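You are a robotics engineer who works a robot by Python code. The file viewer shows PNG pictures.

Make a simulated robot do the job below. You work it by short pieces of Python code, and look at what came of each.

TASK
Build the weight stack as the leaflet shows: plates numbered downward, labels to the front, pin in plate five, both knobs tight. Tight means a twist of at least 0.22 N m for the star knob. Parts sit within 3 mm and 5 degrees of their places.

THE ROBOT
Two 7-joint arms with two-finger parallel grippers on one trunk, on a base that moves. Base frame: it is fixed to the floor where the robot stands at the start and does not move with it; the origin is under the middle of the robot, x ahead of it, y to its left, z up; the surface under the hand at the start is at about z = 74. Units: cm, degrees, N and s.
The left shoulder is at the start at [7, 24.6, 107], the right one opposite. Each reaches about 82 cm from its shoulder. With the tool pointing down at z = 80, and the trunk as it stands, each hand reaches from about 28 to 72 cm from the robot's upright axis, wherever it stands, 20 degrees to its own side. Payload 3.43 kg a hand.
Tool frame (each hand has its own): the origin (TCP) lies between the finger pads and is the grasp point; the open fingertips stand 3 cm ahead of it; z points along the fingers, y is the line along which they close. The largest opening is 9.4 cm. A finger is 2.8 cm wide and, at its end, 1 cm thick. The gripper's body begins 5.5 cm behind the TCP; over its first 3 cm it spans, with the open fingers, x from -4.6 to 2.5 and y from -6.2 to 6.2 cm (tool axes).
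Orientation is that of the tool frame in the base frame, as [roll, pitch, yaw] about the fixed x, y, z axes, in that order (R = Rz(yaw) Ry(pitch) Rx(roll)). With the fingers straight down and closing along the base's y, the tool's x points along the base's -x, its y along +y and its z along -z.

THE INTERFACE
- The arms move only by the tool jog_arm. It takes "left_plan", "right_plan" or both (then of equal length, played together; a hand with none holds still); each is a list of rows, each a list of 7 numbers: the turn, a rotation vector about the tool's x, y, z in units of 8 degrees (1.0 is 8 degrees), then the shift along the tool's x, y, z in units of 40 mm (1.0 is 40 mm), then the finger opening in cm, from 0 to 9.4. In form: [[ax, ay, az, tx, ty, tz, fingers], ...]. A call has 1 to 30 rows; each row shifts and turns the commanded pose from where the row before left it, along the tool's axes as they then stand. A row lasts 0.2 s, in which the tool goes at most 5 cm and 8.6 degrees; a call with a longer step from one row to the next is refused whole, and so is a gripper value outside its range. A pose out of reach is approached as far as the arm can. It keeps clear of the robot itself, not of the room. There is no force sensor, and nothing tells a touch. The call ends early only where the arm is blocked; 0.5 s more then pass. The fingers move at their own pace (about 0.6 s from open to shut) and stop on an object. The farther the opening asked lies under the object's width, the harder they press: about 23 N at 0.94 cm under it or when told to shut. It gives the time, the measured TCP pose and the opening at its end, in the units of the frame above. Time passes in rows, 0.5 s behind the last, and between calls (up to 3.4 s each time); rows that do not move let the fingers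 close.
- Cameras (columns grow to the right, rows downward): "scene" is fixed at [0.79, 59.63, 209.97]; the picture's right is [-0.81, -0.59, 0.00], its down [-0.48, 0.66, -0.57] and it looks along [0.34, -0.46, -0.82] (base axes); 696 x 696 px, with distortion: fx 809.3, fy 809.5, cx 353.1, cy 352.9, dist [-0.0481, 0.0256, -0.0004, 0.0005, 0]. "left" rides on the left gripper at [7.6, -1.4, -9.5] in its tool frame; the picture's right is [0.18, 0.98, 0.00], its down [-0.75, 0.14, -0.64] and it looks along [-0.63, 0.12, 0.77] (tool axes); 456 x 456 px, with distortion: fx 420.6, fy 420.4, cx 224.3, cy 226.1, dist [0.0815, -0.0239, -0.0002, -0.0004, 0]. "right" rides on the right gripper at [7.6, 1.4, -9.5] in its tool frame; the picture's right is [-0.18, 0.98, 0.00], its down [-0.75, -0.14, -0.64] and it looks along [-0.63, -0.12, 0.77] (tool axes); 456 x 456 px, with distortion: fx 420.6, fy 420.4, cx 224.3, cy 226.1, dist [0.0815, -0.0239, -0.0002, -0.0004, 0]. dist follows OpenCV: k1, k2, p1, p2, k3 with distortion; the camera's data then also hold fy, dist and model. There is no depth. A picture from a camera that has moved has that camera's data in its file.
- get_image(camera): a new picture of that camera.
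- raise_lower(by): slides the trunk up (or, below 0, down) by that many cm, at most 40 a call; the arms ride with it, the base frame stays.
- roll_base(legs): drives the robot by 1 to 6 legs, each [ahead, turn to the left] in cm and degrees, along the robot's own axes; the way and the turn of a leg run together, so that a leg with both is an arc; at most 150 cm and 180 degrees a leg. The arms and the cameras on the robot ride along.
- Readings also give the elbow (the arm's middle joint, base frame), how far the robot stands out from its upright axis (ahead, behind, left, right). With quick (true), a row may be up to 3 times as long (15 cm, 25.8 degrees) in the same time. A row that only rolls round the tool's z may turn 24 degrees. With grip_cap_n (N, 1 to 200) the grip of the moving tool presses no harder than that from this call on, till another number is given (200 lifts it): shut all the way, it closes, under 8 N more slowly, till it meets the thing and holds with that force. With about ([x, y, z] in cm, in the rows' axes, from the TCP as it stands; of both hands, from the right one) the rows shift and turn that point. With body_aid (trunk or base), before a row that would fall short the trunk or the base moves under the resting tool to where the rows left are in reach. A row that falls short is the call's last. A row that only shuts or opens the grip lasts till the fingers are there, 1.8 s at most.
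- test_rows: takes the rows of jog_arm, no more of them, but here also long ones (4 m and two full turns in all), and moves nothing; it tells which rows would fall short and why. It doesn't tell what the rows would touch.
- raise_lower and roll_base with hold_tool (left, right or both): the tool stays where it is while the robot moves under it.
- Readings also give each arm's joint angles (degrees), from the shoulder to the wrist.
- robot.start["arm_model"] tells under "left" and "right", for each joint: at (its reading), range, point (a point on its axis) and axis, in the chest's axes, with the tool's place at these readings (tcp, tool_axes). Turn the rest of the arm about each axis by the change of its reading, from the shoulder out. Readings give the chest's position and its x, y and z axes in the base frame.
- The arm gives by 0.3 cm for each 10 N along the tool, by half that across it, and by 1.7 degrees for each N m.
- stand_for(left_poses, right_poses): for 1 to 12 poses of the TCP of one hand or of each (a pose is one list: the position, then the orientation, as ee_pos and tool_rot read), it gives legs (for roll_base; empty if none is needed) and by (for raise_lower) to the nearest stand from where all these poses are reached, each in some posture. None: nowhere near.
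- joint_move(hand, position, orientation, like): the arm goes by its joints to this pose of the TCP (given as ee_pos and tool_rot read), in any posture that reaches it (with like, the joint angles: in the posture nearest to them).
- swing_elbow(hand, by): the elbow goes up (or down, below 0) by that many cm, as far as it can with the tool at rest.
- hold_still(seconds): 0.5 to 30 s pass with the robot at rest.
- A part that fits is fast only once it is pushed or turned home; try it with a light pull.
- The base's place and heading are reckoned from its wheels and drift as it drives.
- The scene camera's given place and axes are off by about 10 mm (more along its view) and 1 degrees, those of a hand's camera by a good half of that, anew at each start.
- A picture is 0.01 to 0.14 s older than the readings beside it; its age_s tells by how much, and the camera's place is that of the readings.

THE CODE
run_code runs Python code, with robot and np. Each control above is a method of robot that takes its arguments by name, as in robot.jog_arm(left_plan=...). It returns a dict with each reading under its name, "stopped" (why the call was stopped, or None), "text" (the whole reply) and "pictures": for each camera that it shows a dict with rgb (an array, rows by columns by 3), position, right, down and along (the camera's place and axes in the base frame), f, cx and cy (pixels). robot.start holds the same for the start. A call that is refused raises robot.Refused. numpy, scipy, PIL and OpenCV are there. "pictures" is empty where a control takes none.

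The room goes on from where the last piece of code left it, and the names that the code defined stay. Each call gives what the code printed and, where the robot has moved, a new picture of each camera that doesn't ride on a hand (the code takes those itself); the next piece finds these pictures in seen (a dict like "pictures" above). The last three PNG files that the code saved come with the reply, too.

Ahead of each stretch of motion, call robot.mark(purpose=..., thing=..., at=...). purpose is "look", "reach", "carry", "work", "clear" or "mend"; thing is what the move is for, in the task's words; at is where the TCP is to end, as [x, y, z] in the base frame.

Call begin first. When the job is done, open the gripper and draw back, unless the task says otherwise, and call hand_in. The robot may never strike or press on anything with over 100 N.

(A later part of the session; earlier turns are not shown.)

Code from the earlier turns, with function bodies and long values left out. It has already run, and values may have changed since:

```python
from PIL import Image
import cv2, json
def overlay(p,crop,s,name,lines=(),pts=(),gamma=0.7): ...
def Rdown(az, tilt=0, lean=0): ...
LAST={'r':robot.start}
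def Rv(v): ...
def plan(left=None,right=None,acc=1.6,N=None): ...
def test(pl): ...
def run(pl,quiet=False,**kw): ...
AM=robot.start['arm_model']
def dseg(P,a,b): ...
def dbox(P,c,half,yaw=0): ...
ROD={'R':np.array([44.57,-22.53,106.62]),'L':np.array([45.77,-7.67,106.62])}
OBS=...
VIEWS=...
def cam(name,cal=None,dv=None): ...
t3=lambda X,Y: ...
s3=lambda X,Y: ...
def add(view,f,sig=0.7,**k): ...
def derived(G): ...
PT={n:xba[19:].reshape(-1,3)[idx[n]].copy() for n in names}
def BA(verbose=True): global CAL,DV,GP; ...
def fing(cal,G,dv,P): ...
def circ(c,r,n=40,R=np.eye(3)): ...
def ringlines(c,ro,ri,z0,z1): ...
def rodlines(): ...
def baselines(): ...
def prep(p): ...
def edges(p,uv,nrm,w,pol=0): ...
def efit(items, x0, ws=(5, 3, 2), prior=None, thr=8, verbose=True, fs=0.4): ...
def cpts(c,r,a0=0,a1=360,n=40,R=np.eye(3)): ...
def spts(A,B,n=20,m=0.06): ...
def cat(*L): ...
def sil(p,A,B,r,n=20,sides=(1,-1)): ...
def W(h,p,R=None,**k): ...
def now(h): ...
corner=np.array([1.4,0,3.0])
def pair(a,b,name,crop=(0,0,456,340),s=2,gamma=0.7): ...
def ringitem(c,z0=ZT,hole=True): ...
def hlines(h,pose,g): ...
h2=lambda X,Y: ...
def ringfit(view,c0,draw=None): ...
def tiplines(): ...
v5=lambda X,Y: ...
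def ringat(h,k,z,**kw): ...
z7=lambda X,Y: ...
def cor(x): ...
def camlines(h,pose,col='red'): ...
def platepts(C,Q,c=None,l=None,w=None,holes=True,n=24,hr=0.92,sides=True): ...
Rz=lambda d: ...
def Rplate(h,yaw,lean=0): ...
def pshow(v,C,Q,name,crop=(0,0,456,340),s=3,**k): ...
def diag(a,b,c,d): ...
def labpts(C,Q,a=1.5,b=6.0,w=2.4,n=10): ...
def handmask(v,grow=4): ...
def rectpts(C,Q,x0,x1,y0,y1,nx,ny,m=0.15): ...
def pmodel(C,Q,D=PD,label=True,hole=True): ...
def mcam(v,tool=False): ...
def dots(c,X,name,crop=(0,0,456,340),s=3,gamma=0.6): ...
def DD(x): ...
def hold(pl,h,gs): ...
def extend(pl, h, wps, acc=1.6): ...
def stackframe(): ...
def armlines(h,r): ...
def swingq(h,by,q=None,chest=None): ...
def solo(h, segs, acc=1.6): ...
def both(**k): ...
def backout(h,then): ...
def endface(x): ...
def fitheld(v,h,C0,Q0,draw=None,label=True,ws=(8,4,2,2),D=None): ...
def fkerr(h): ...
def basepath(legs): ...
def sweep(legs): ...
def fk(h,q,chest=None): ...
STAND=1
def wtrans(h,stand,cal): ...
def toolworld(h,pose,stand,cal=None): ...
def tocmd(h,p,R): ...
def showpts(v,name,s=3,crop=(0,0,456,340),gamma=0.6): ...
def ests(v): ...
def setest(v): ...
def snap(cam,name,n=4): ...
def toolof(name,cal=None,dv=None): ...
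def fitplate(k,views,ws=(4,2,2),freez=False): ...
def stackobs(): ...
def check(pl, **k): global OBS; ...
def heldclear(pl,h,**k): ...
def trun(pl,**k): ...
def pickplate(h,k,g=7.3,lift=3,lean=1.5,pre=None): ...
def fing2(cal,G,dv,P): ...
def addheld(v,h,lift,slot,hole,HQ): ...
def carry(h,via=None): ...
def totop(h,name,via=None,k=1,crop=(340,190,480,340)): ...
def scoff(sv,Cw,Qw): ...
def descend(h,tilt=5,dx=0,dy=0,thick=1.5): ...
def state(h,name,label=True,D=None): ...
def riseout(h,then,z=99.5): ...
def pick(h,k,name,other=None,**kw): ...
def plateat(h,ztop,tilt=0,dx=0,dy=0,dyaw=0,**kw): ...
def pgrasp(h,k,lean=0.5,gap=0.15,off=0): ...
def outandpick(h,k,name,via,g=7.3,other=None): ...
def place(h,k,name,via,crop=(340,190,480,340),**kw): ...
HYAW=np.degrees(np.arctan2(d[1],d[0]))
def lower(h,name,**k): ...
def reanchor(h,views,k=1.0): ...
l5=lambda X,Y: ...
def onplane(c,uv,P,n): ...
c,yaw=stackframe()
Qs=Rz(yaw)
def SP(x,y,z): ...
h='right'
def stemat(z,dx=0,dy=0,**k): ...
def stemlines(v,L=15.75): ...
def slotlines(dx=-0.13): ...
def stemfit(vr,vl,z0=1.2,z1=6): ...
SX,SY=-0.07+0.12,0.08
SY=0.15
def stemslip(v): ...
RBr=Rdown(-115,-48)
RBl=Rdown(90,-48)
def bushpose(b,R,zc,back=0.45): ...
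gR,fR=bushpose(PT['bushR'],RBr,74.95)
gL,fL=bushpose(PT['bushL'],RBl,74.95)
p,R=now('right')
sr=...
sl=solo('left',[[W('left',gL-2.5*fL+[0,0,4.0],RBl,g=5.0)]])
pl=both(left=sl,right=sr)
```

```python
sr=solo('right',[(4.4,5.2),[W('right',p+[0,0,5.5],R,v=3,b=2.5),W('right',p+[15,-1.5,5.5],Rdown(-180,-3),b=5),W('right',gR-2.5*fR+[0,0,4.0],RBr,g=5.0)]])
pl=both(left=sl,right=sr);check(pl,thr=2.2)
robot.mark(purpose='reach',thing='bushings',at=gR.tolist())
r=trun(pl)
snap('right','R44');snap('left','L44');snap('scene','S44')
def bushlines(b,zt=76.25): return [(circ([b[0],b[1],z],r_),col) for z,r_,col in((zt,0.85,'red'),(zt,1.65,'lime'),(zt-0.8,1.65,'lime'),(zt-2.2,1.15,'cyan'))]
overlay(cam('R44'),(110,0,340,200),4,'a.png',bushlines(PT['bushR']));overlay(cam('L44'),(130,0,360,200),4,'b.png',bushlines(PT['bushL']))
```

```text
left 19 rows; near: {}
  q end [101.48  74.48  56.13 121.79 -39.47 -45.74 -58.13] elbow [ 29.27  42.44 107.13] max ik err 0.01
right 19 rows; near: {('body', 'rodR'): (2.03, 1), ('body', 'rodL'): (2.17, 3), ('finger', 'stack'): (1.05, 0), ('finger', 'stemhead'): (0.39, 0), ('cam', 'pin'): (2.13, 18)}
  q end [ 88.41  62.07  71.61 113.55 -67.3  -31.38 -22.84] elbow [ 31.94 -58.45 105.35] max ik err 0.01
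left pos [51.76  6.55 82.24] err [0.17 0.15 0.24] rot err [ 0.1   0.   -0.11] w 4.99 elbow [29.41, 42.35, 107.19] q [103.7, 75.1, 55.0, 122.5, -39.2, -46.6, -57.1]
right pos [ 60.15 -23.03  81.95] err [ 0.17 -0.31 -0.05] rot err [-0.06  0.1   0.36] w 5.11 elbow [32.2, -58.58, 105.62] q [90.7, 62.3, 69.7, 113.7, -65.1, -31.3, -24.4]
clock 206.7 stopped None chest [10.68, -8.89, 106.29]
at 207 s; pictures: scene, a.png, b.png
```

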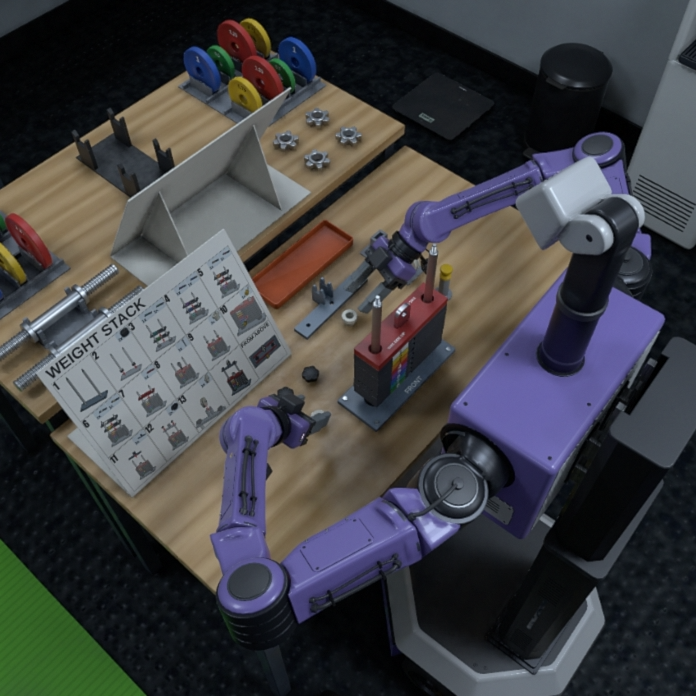

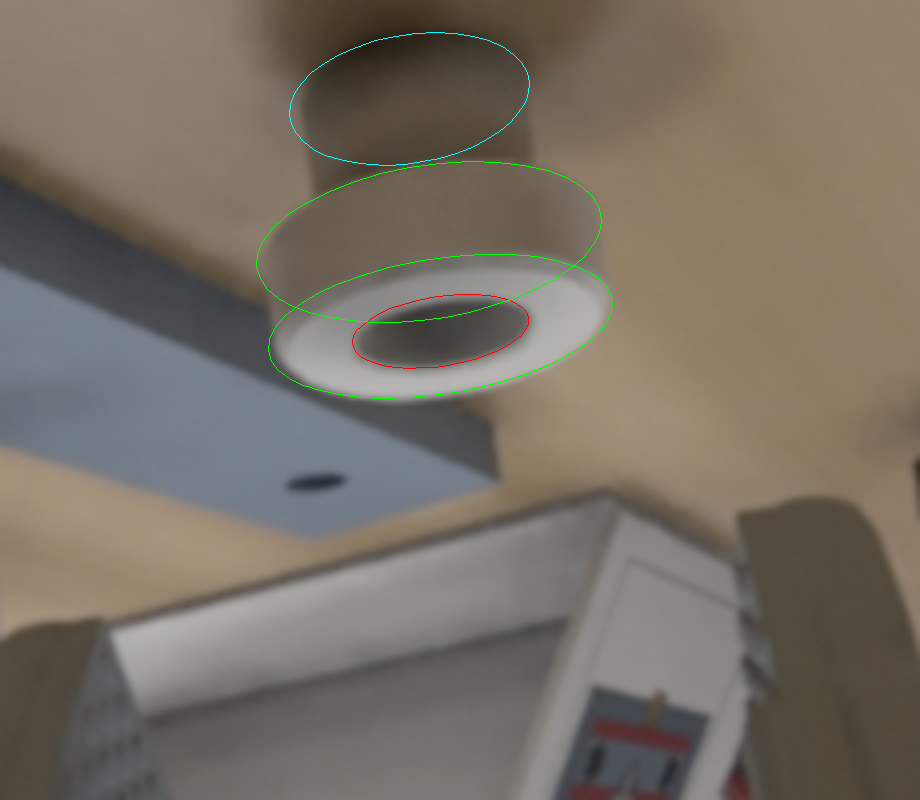

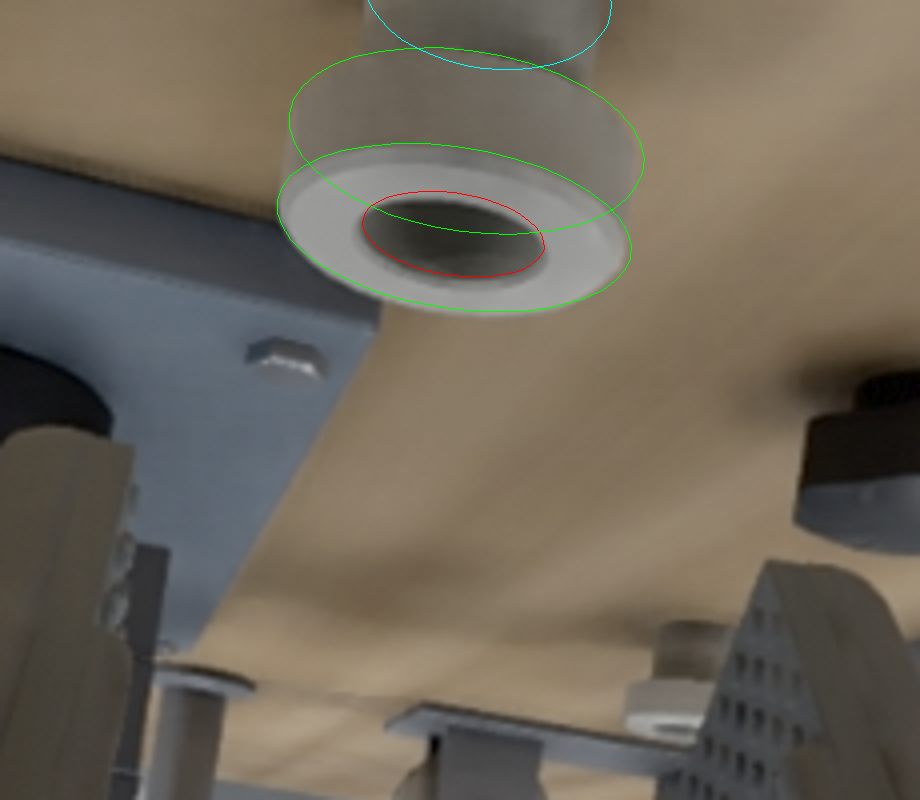

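```python
def terr(v):
    V=VIEWS[v];return V['est'][0]-V['cmd'][0]
gR,fR=bushpose(PT['bushR'],RBr,75.0,0.5);gL,fL=bushpose(PT['bushL'],RBl,75.0,0.5)
gR=gR-0.5*terr('R44');gL=gL-0.5*terr('L44')
cl_=(4.6,3.9,3.5,3.1,2.7,2.7)
pl=both(right=solo('right',[[W('right',gR-0.5*fR+[0,0,1.8],RBr,g=4.6,b=1.2,v=2.2),W('right',gR,RBr,v=1.2)],cl_]),left=solo('left',[[W('left',gL-0.5*fL+[0,0,1.8],RBl,g=4.6,b=1.2,v=2.2),W('left',gL,RBl,v=1.2)],cl_]))
check(pl,thr=1.2);r=trun(pl)
snap('right','R45');snap('left','L45')
def bushfit(v,C0,draw=None,tiltsd=1.0):
    c=mcam(v);c['mask']=handmask(v,1);t,R=toolof(v);ax=R[:,1]
    def f(x):
        Q=Rv(ax*np.radians(x[3]));C=np.array(x[:3]);w=Q.T@(c['position']-C);a=np.degrees(np.arctan2(w[1],w[0]));z=Q[:,2]
        return cat(sil(c,C-2.05*z,C-1.1*z,1.1,10),cpts(C-2.25*z,1.0,a-55,a+55,14,Q),cpts(C-0.88*z,1.62,a-60,a+60,18,Q),cpts(C,1.53,a+120,a+240,18,Q),cpts(C,1.53,a-60,a+60,18,Q),cpts(C,0.9,a+110,a+250,10,Q))
    x=efit([(c,f)],[*C0,0],ws=(5,3,2),prior=lambda x:[x[3]/tiltsd],thr=4)
    if draw: overlay(c,(130,50,340,230),4,draw,pts=[(X,'red') for X in f(x)[0]],gamma=0.6)
    return x,R.T@(x[:3]-t)
xr,hr_=bushfit('R45',PT['bushR'],'a.png');xl,hl_=bushfit('L45',PT['bushL'],'b.png');print(hr_,hl_)
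```

```text
right 10 rows; near: {('finger', 'xbar'): (0.67, 3), ('finger', 'table'): (0.93, 9)}
  q end [ 87.2   54.95  67.43 109.12 -71.74 -24.44 -21.92] elbow [ 35.   -56.42 104.25] max ik err 0.01
left 10 rows; near: {('finger', 'table'): (0.76, 9)}
  q end [ 97.    67.54  54.2  119.76 -41.9  -36.28 -61.91] elbow [ 32.6   40.93 106.2 ] max ik err 0.02
right pos [ 61.08 -20.41  78.07] err [ 0.14 -0.18 -0.01] rot err [0.06 0.12 0.23] w 3.11 elbow [35.2, -56.25, 104.72] q [85.5, 54.5, 67.8, 107.7, -70.1, -24.0, -25.1]
left pos [51.82  3.86 78.05] err [0.27 0.06 0.14] rot err [ 0.1   0.07 -0.19] w 3.11 elbow [32.71, 40.57, 106.58] q [94.7, 66.9, 55.5, 118.5, -41.8, -36.1, -62.9]
clock 209.3 stopped None chest [10.59, -8.9, 107.32]
efit [61.164, -19.606, 76.306, 2.237] n [79] med 0.49
efit [51.448, 3.122, 76.452, 1.894] n [73] med 0.33
[ 0.42 -0.03  2.11] [ 0.92 -0.09  1.39]
at 209 s; pictures: scene, a.png, b.png
```

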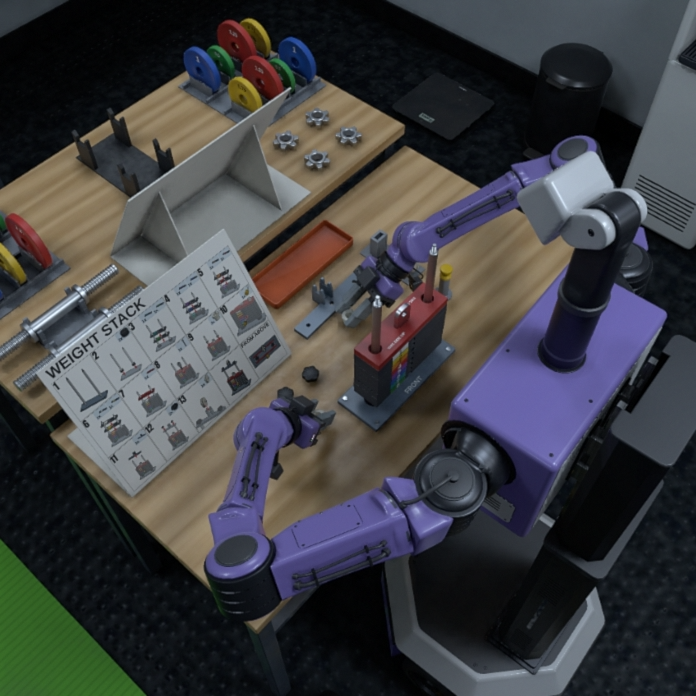

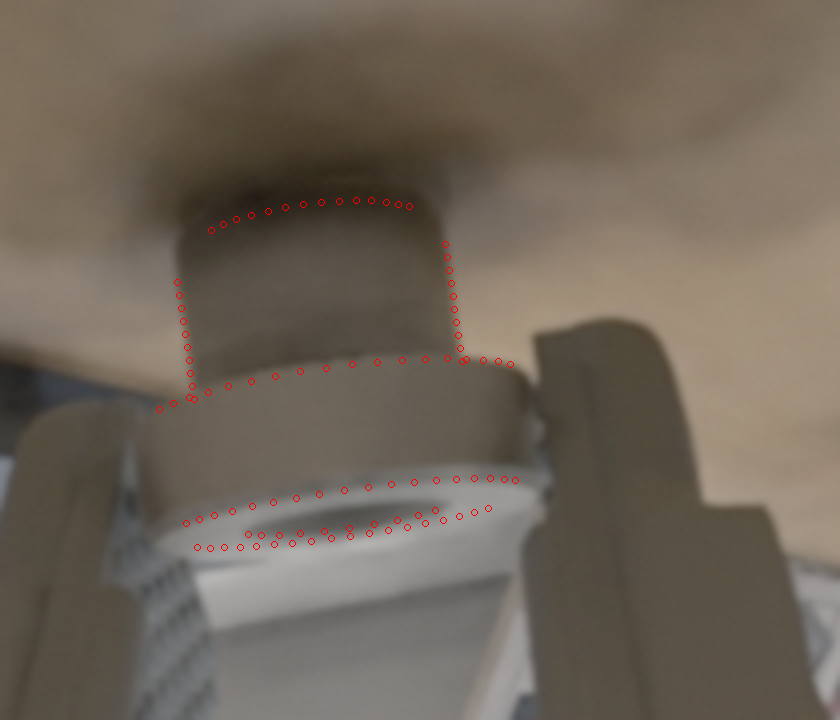

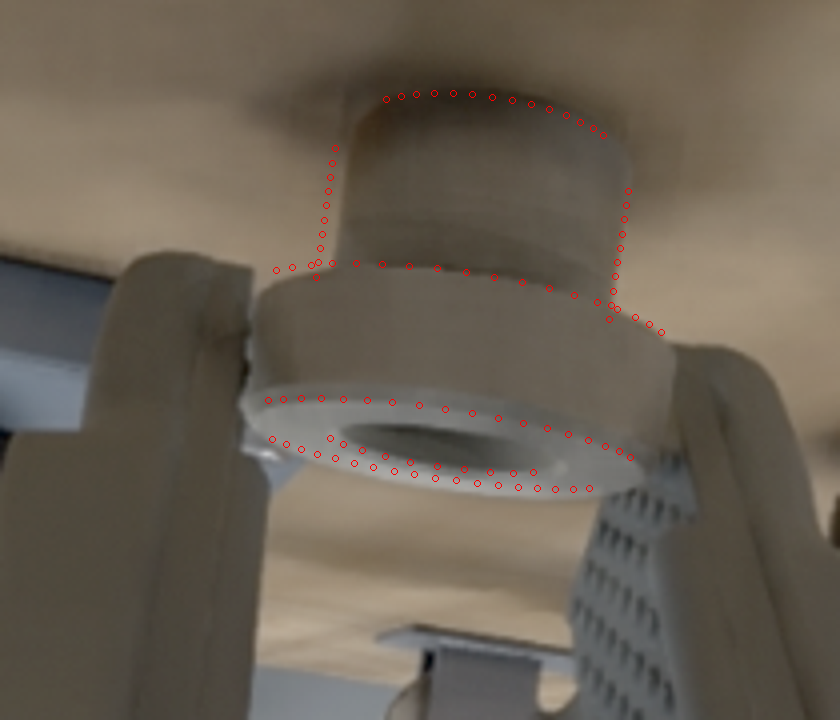

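```python
a=snap('right','R46');b=snap('left','L46');s=snap('scene','S46')
Image.fromarray(np.hstack([a['rgb'],b['rgb']])).resize((1824,912),Image.BICUBIC).save('a.png')
Image.fromarray(s['rgb']).resize((1392,1392),Image.BICUBIC).save('b.png')
print({k:np.round(v,2).tolist() for k,v in PT.items()})
```

```text
{'axle': [58.98, -36.52, 78.71], 'baseBR': [49.14, -27.58, 75.14], 'bumpR': [42.17, -34.64, 76.46], 'bushL': [51.4, 2.77, 76.32], 'bushR': [60.99, -20.05, 76.32], 'holderBL': [70.32, -36.51, 74.39], 'holderFL': [56.64, -35.33, 74.48], 'holderFR': [56.1, -41.19, 74.32], 'knob1': [60.18, 1.8, 74.79], 'p3c1': [63.81, 6.01, 75.6], 'p3c2': [64.48, 11.6, 75.6], 'p3hole': [61.79, 8.97, 75.6], 'p4hole': [51.3, -49.85, 75.6], 'p7a': [58.75, 18.14, 75.6], 'p7b': [58.27, 33.06, 75.6], 'p7c': [58.52, 25.59, 75.6], 'p7c1': [61.71, 15.78, 75.6], 'p7c2': [60.97, 35.73, 75.6], 'p7c3': [55.32, 35.31, 75.6], 'p8hole': [42.25, -47.79, 75.6], 'pintop': [49.34, -37.7, 82.55], 'rodLtip': [45.87, -7.35, 106.67], 'rodRtip': [44.65, -22.27, 106.67], 'screwBR': [48.33, -26.36, 75.46], 'screwFR': [40.35, -25.7, 75.46], 'stemeye': [67.08, -39.4, 92.87], 'xbarholeM': [66.62, -21.3, 75.08], 'xbarholeR': [66.19, -28.76, 75.08], 'bumpL': [39.79, 12.69, 76.45], 'p3c3': [44.8, 14.05, 75.6], 'p3c4': [44.06, 8.41, 75.6], 'p3holeB': [46.87, 10.94, 75.6], 'baseFR': [39.36, -26.78, 75.14], 'baseFRb': [39.36, -26.78, 74.19], 'baseFL': [41.39, -2.04, 75.14], 'baseFLb': [41.39, -2.04, 74.19], 'screwFL': [42.19, -3.26, 75.46], 'baseBRb': [49.14, -27.58, 74.19], 'baseBL': [51.16, -2.84, 75.14], 'baseBLb': [51.16, -2.84, 74.19], 'screwBL': [50.17, -3.91, 75.46], 'redBR': [42.49, 16.44, 75.61], 'redFR': [36.76, 16.89, 75.61], 'p4holeB': [50.28, -63.74, 75.54], 'p6holeB': [63.71, -63.23, 75.6], 'p6c': [63.21,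 -55.73, 75.6], 'redL': [40.94, 34.09, 75.61], 'redC': [40.38, 26.61, 75.61], 'p8holeB': [41.38, -62.85, 75.6], 'p2BL': [37.75, -43.73, 75.6], 'p2c': [33.43, -53.11, 75.6], 'p4FL': [48.5, -47.33, 75.6], 'p7FR': [55.95, 15.52, 75.6], 'p8BL': [45.24, -45.43, 75.6], 'p8FL': [39.55, -45.11, 75.6], 'p8c': [41.85, -55.26, 75.6], 'p8lab': [42.06, -51.47, 75.61], 'p2FL': [32.21, -42.88, 75.6], 'p2hole': [34.61, -45.73, 75.6], 'p4c': [51.19, -57.25, 75.6], 'p6hole': [62.78, -48.32, 75.6], 'p1c': [48.25, 26.69, 75.6], 'p1holeB': [47.87, 19.24, 75.6], 'xbarFL': [65.19, -11.14, 75.08], 'leafc': [65.6, -6.39, 74.37], 'xbarholeL': [66.93, -13.72, 75.08]}
at 209 s; pictures: a.png, b.png
```

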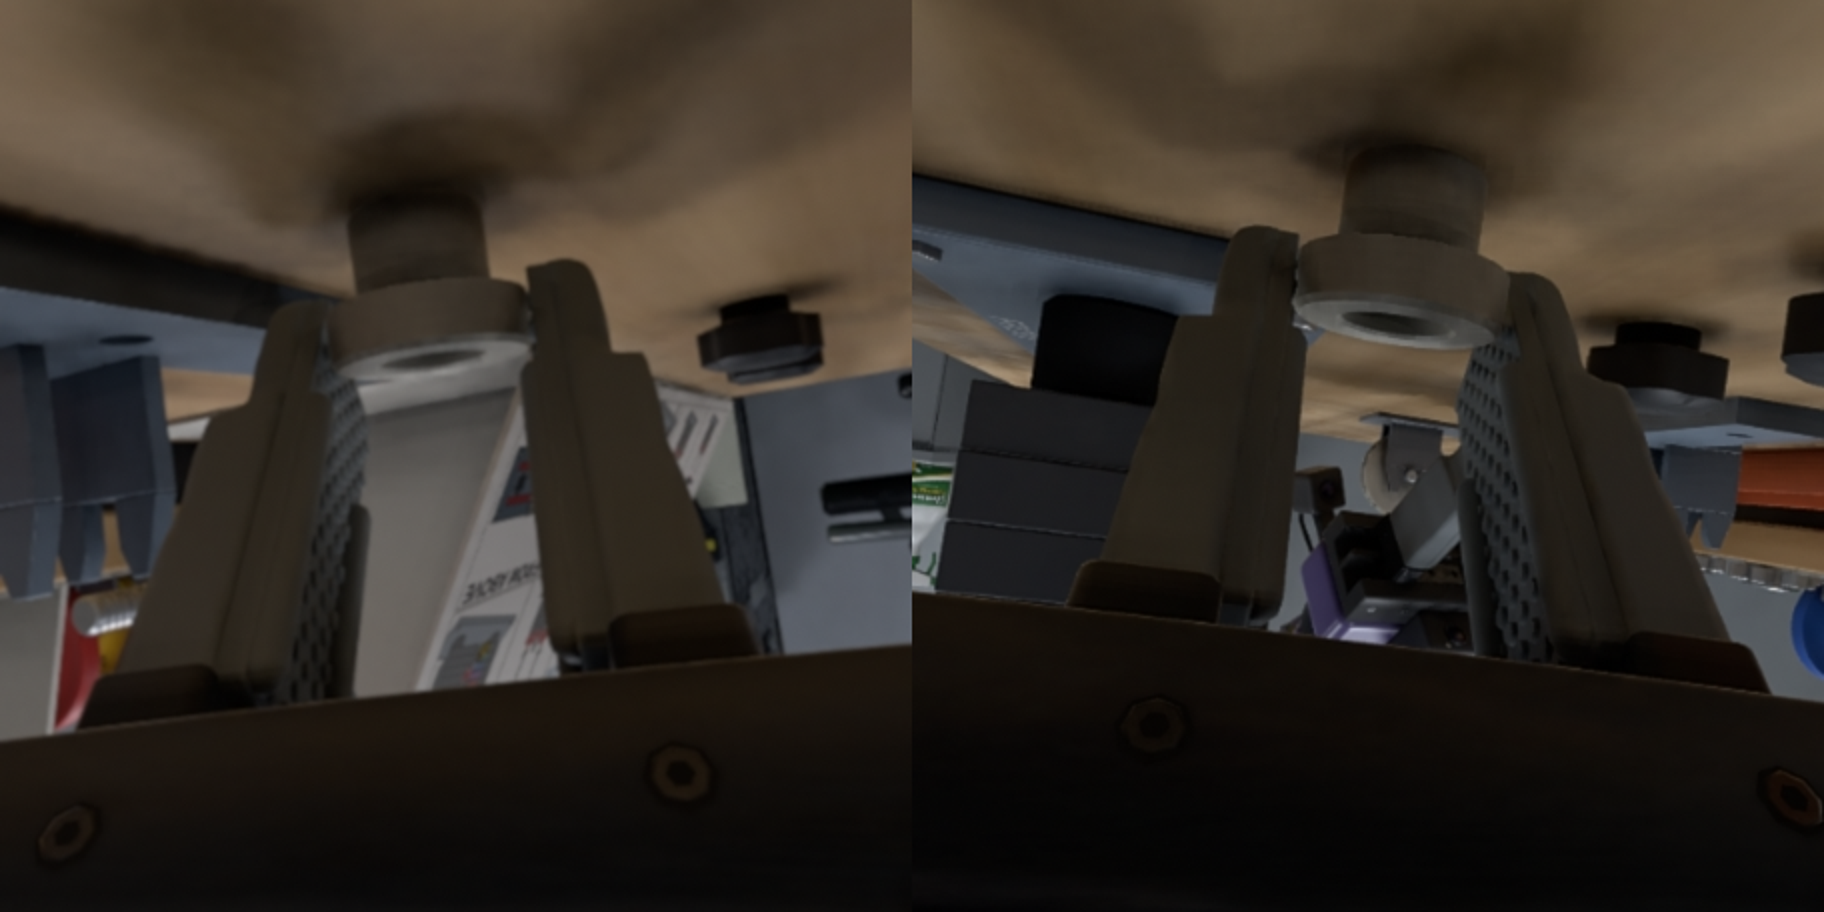

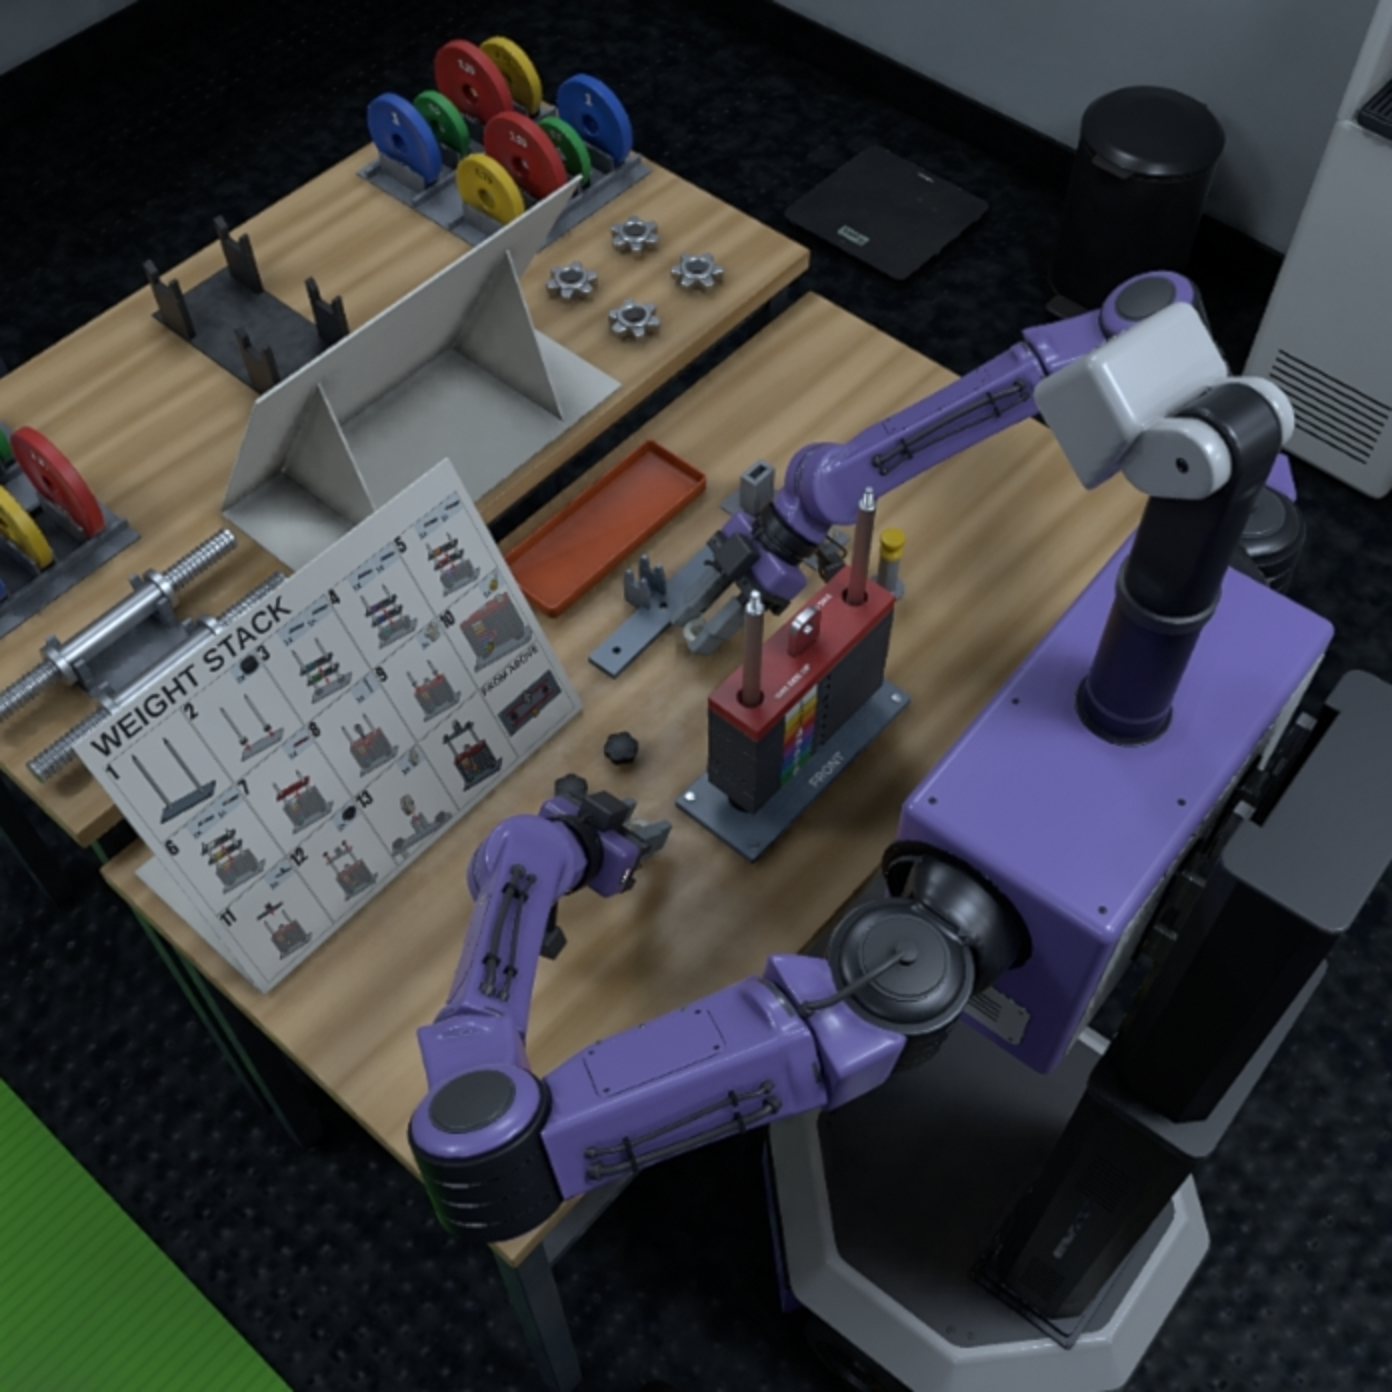

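```python
def bmodel(c,C,d,Q=np.eye(3)):
    rs,rf,hf,H,rb=d
    w=Q.T@(c['position']-C);a=np.degrees(np.arctan2(w[1],w[0]));z=Q[:,2]
    return cat(sil(c,C-(H-0.25)*z,C-(hf+0.35)*z,rs,10),cpts(C-H*z,rs-0.08,a-50,a+50,14,Q),cpts(C-hf*z,rf,a-60,a+60,18,Q),cpts(C,rf-0.08,a+120,a+240,18,Q),cpts(C,rf-0.08,a-60,a+60,18,Q),cpts(C,rb,a+100,a+260,12,Q),cpts(C,rb,a-60,a+60,10,Q))
ims=[]
for v,k in (('R46','bushR'),('L46','bushL')):
    t,R=toolof(v);q=R.T@(PT[k]-t);print(v,q,t);q[1]=0
    c=mcam(v);C=t+R@q
    overlay(c,(130,50,340,230),4,'t.png',pts=[(X,'red') for X in bmodel(c,C,(1.08,1.62,0.88,2.25,0.9))[0]],gamma=0.55);ims.append(np.array(Image.open('t.png')))
Image.fromarray(np.hstack(ims)).save('a.png')
import os;os.remove('t.png')
pair(cam('R46'),cam('L46'),'b.png',(130,50,340,230),4,0.5)
```

```text
R46 [ 0.72 -0.06  1.75] [ 60.6  -20.77  78.03]
L46 [ 0.78 -0.14  1.74] [51.54  3.53 78.07]
at 209 s; pictures: a.png, b.png
```

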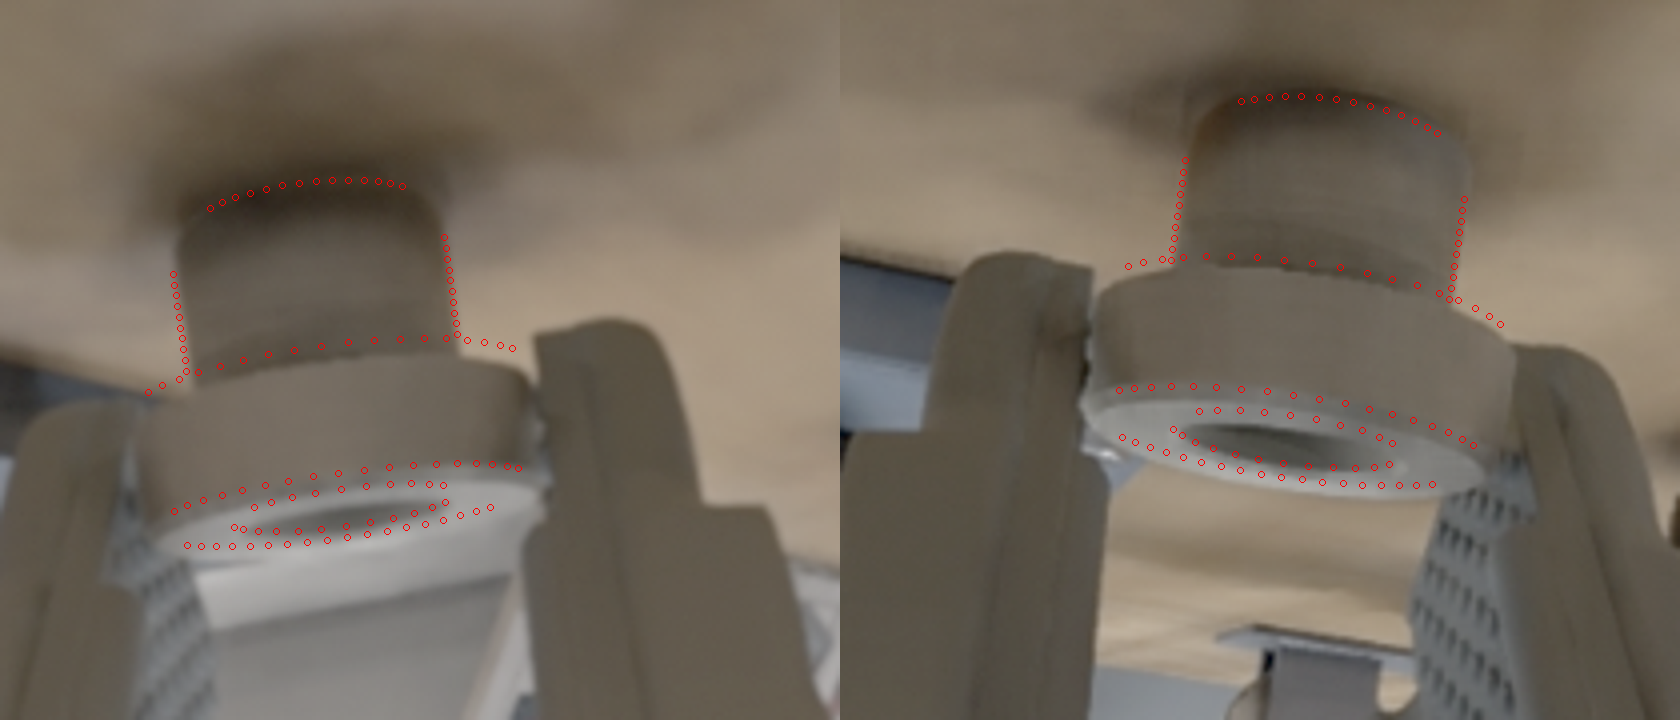

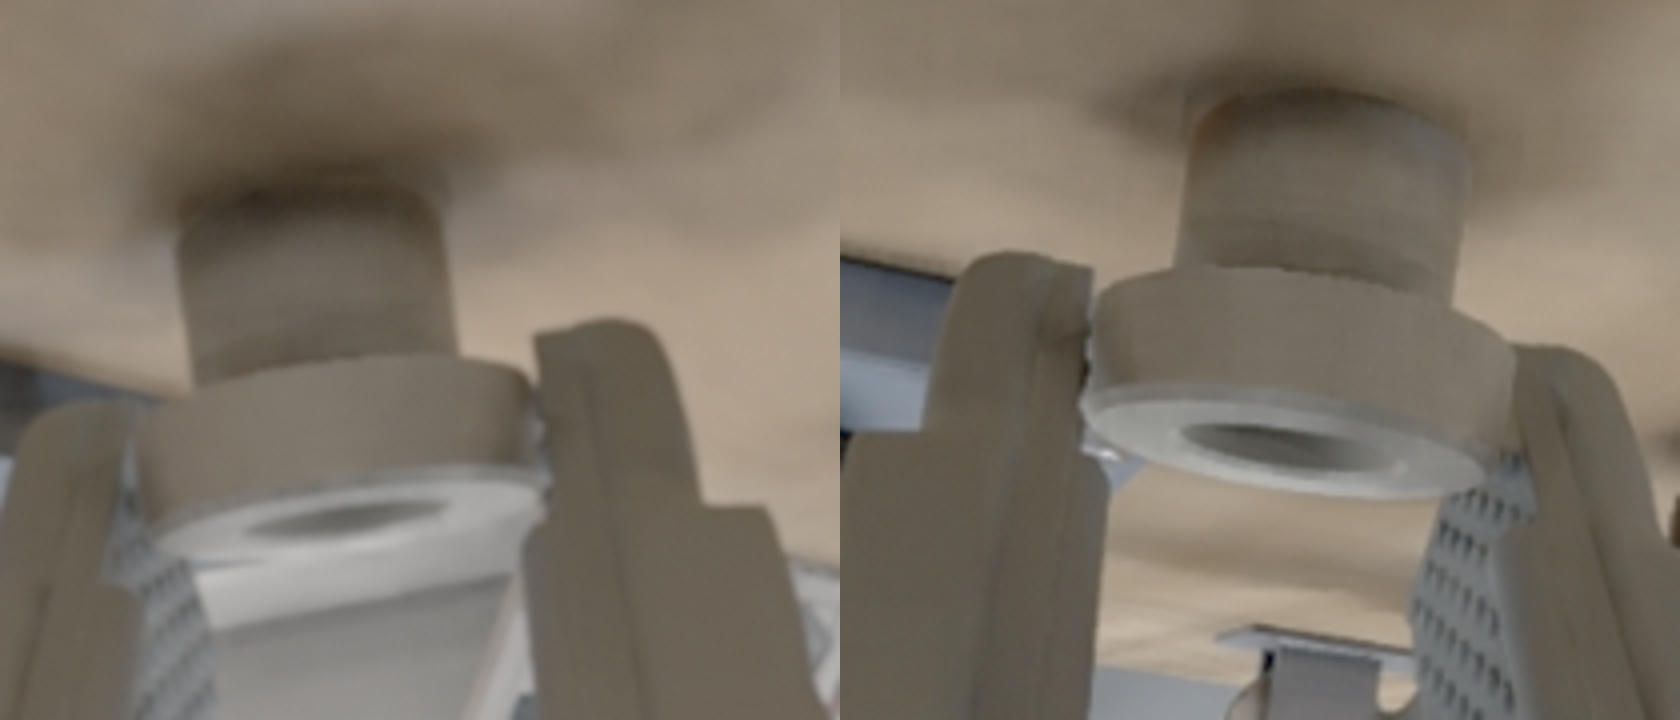

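```python
cs={v:mcam(v) for v in('R46','L46')}
for v in cs: cs[v]['mask']=handmask(v,1)
def mkf(v,i):
    return lambda x: bmodel(cs[v],np.array([x[3*i],x[3*i+1],x[3*i+2]+x[9]]),(x[6],x[7],x[8],x[9],x[10]))
x0=[*PT['bushR'][:2],74.07,*PT['bushL'][:2],74.07,1.07,1.62,0.95,2.42,0.9]
x=efit([(cs['R46'],mkf('R46',0)),(cs['L46'],mkf('L46',1))],x0,ws=(4,3,2),prior=lambda x:[(x[7]-1.62)/0.003,(x[2]-74.07)/0.1,(x[5]-74.07)/0.1,*((x[:2]-PT['bushR'][:2])/0.08),*((x[3:5]-PT['bushL'][:2])/0.08)],thr=3)
ims=[];BH={}
for i,(v,h) in enumerate((('R46','right'),('L46','left'))):
    t,R=toolof(v);C=np.array([x[3*i],x[3*i+1],x[3*i+2]+x[9]]);BH[h]=(R.T@(C-t),R.T@[0,0,1]);print(h,C,BH[h])
    overlay(cs[v],(130,50,340,230),4,'t.png',pts=[(X,'red') for X in mkf(v,i)(x)[0]],gamma=0.55);ims.append(np.array(Image.open('t.png')))
Image.fromarray(np.hstack(ims)).save('a.png');os.remove('t.png');BD=tuple(x[6:])
print(LAST['r']['right_joint angles'],LAST['r']['left_joint angles'],LAST['r']['right_elbow'],LAST['r']['left_elbow'],AM['right']['range'])
```

```text
efit [60.999, -19.89, 74.0, 51.557, 2.775, 73.992, 1.078, 1.62, 0.905, 2.424, 0.871] n [94, 100] med 0.2
right [ 61.   -19.89  76.42] (array([ 0.55, -0.  ,  1.79]), array([-0.74,  0.  , -0.67]))
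left [51.56  2.78 76.42] (array([0.72, 0.02, 1.67]), array([-0.74, -0.  , -0.67]))
[85.5, 54.5, 67.8, 107.7, -70.1, -24.0, -25.1] [94.7, 66.9, 55.5, 118.5, -41.8, -36.1, -62.9] [35.2, -56.25, 104.72] [32.71, 40.57, 106.58] [[-66.0, 170.0], [-23.0, 147.0], [-147.0, 147.0], [2.0, 144.0], [-164.0, 164.0], [-164.0, 164.0], [-172.0, 172.0]]
at 209 s; pictures: a.png
```

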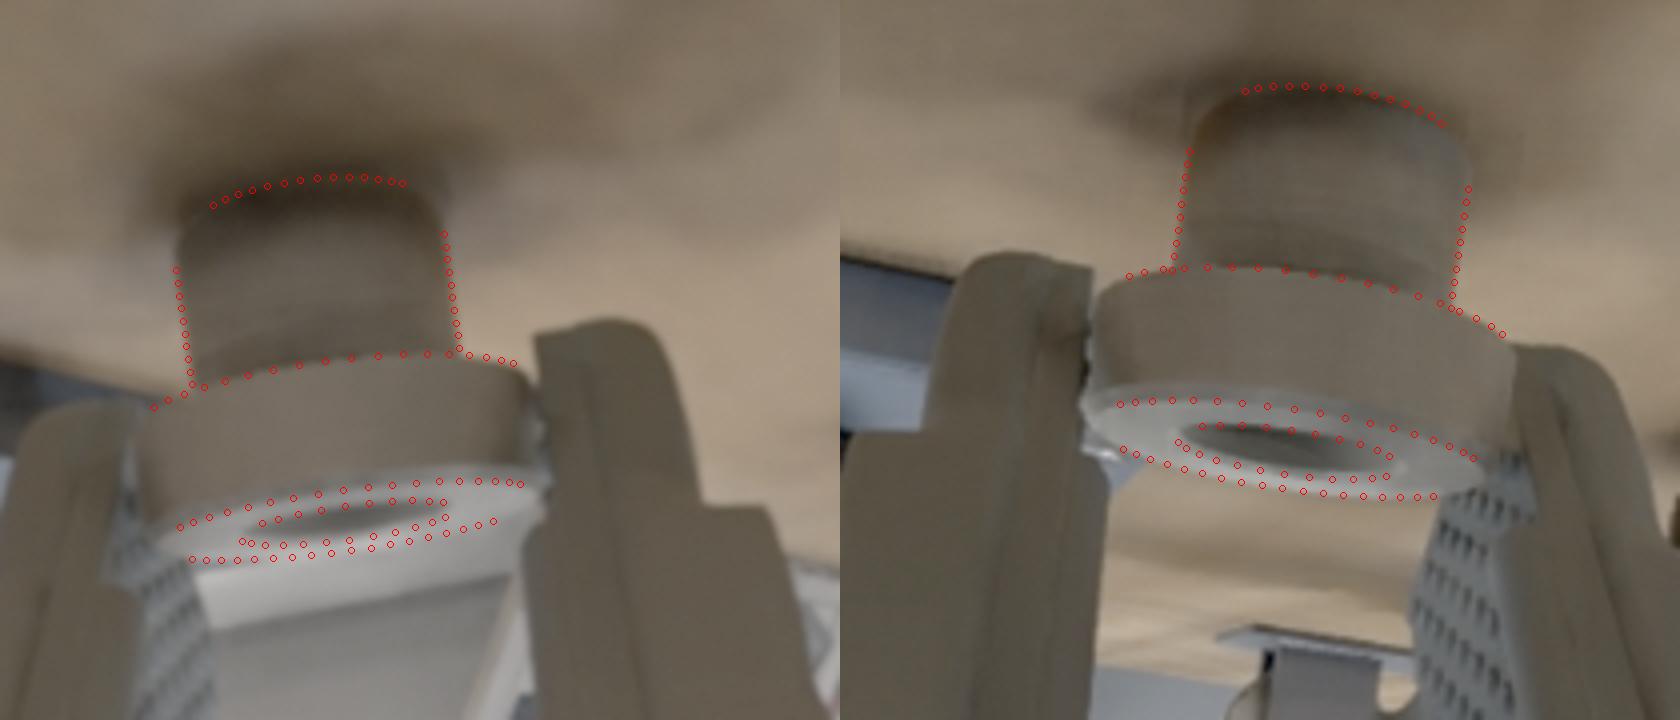

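```python
BH['right']=(np.array([0.6,0,1.77]),BH['right'][1])
RK={'right':'R','left':'L'}
def bat(h,R,zb,dxy=(0,0)):
    # TCP for the bushing's bottom at height zb on the rod
    return np.array([*(ROD[RK[h]][:2]+np.array(dxy)),zb+2.42])-R@BH[h][0]
def bclear(pl,h):
    best={}
    for i,(p,R,g) in enumerate(pl[h]):
        p,R=toolworld(h,(p,R),STAND);C=p+R@BH[h][0];P=np.r_[cpts(C,1.62,n=12)[0],cpts(C-[0,0,2.42],1.1,n=12)[0]]
        for n,f in OBS.items():
            d=f(P).min()
            if d<best.get(n,(2.5,0))[0]:best[n]=(round(float(d),2),i)
    print(h,'bushing',best)
RR=Rdown(-85,-48);RL=Rdown(80,-48)
pr,_=now('right');pl_,_=now('left')
tr=bat('right',RR,107.4);tl=bat('left',RL,107.4)
wr=[W('right',pr+[0,0,5],RBr,v=3,b=3),W('right',[52,-23.5,tr[2]+1.2],RR,b=5),W('right',tr+[0,0,0.8],RR,v=3,b=1),W('right',tr,RR,v=1.5)]
wl=[W('left',pl_+[0,0,5],RBl,v=3,b=3),W('left',[48.5,-0.5,tl[2]+1.2],RL,b=4),W('left',tl+[0,0,0.8],RL,v=3,b=1),W('left',tl,RL,v=1.5)]
P1=plan(left=wl,right=wr,acc=1.3);check(P1,thr=3);bclear(P1,'left');bclear(P1,'right');test(P1)
# whole way down
for h,R in (('right',RR),('left',RL)):
    ps=P1[h]+[(*tocmd(h,bat(h,R,z),R),2.7) for z in np.linspace(107,90.9,8)]
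    check({h:ps},thr=2.0)
```

```text
Traceback (most recent call last):
  File "code32", line 13, in check
    d=f(P).min()-(3.2 if k=='fore' else 0)
      ~^^^
  File "code49", line 9, in <lambda>
    O=OBS;Q,t=wtrans('right',STAND,CAL);OBS={n:(lambda f:lambda P:f((P-PIV)@Q.T+PIV+t))(f) for n,f in O.items()}
                                                                  ~^^^^^^^^^^^^^^^^^^^
  File "code81", line 3, in <lambda>
    OBS['stemhead']=lambda P:dbox(P,SP(0,0,94.2),np.array([0.4,1.8,2.2]),yaw)
                                    ~~^^^^^^^^^^
  File "code75", line 3, in SP
    def SP(x,y,z): return np.array([*c,0])+Qs@np.array([x,y,z],float)
                          ~~~~~~~~~~~~~~~~^~~~~~~~~~~~~~~~~~~~~~~~~~~
numpy._core._exceptions._UFuncNoLoopError: ufunc 'add' did not contain a loop with signature matching types (dtype('<U21'), dtype('float64')) -> None
at 209 s; pictures: none, as the robot has not moved
```

```python
c,yaw=stackframe();SC=c.copy();YAW=float(yaw);print(SC,YAW,Qs)
def SP(x,y,z): return np.array([*SC,0])+Qs@np.array([x,y,z],float)
import dis
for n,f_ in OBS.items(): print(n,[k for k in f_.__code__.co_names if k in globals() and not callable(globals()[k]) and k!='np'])
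check(P1,thr=3);bclear(P1,'left');bclear(P1,'right');test(P1)
for h,R_ in (('right',RR),('left',RL)):
    ps=P1[h]+[(*tocmd(h,bat(h,R_,z),R_),2.7) for z in np.linspace(107,90.9,8)]
    check({h:ps},thr=2.0)
```

```text
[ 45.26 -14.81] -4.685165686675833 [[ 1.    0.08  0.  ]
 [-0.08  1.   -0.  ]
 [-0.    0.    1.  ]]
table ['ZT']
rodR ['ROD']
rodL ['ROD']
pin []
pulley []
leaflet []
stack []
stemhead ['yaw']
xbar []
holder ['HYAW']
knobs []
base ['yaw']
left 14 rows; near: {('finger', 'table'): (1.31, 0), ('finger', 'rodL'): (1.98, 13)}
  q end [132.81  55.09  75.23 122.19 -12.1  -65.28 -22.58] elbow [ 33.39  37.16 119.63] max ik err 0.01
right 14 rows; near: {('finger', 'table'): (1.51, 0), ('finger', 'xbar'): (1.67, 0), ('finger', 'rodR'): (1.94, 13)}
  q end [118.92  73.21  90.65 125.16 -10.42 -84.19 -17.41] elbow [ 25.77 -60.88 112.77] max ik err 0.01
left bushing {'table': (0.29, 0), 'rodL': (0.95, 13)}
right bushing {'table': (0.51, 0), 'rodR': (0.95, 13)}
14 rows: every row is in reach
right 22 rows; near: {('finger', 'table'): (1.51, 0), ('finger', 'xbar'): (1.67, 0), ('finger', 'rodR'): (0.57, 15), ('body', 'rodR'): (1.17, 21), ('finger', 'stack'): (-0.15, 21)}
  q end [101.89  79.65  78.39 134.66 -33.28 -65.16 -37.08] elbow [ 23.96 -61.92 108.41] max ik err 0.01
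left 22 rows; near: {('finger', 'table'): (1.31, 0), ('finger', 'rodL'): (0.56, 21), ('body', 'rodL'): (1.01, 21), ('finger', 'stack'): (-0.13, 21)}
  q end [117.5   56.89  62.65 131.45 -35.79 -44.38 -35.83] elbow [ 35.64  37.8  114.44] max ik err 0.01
at 209 s; pictures: scene
```

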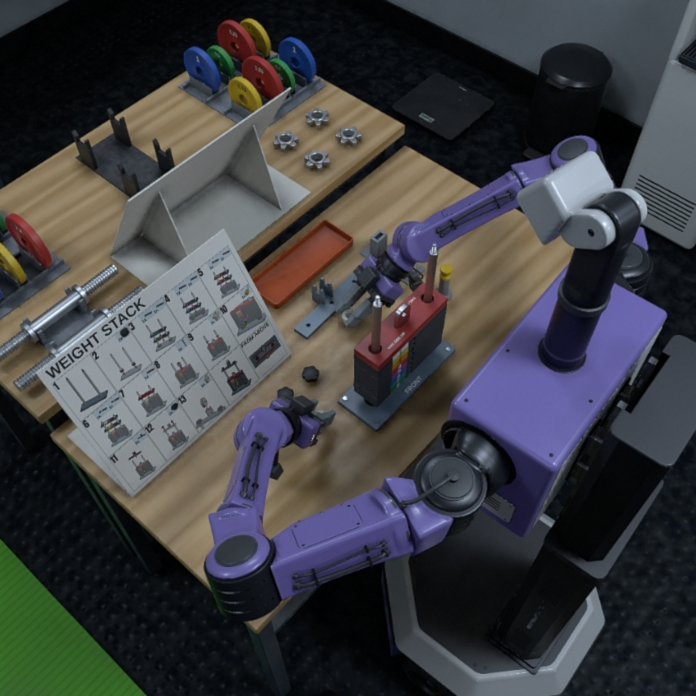

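```python
robot.mark(purpose='carry',thing='bushings',at=[round(float(v),1) for v in P1['right'][-1][0]])
r=trun(P1)
snap('right','R47');snap('left','L47');snap('scene','S47')
def bshow(vs,name,crop=(110,0,350,260),s=3,extra=[]):
    ims=[]
    for v in vs:
        h=VIEWS[v]['cam'];t,R=toolof(v);cm=cam(v);C=t+R@BH[h][0]
        overlay(cm,crop,s,'t.png',lines=tiplines()+extra,pts=[(X,'red') for X in bmodel(cm,C,BD)[0][::2]],gamma=0.7);ims.append(np.array(Image.open('t.png')))
        print(v,'bush top',C,'off rod',C[:2]-ROD[RK[h]][:2],'axis',R@BH[h][1],'terr',terr(v))
    Image.fromarray(np.hstack(ims)).save(name);os.remove('t.png')
bshow(['R47','L47'],'a.png');pair(cam('R47'),cam('L47'),'b.png',(110,0,350,260),3)
```

```text
left pos [ 46.37  -6.31 111.74] err [0.1  0.03 0.27] rot err [0.21 0.03 0.01] w 3.11 elbow [33.25, 36.61, 119.67] q [134.1, 54.4, 74.7, 121.5, -11.0, -65.7, -22.5]
right pos [ 45.12 -23.   111.35] err [-0.01 -0.07 -0.11] rot err [-0.01  0.13  0.33] w 3.11 elbow [25.58, -60.96, 112.57] q [118.9, 73.4, 91.1, 125.1, -9.9, -85.0, -17.2]
clock 212.6 stopped None chest [10.74, -8.85, 107.04]
R47 bush top [ 44.59 -22.39 109.72] off rod [-0.06 -0.12] axis [-0.  0.  1.] terr [-0.06 -0.12 -0.1 ]
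L47 bush top [ 45.98  -7.4  110.08] off rod [ 0.1  -0.05] axis [-0. -0.  1.] terr [ 0.1  -0.06  0.26]
at 213 s; pictures: scene, a.png, b.png
```

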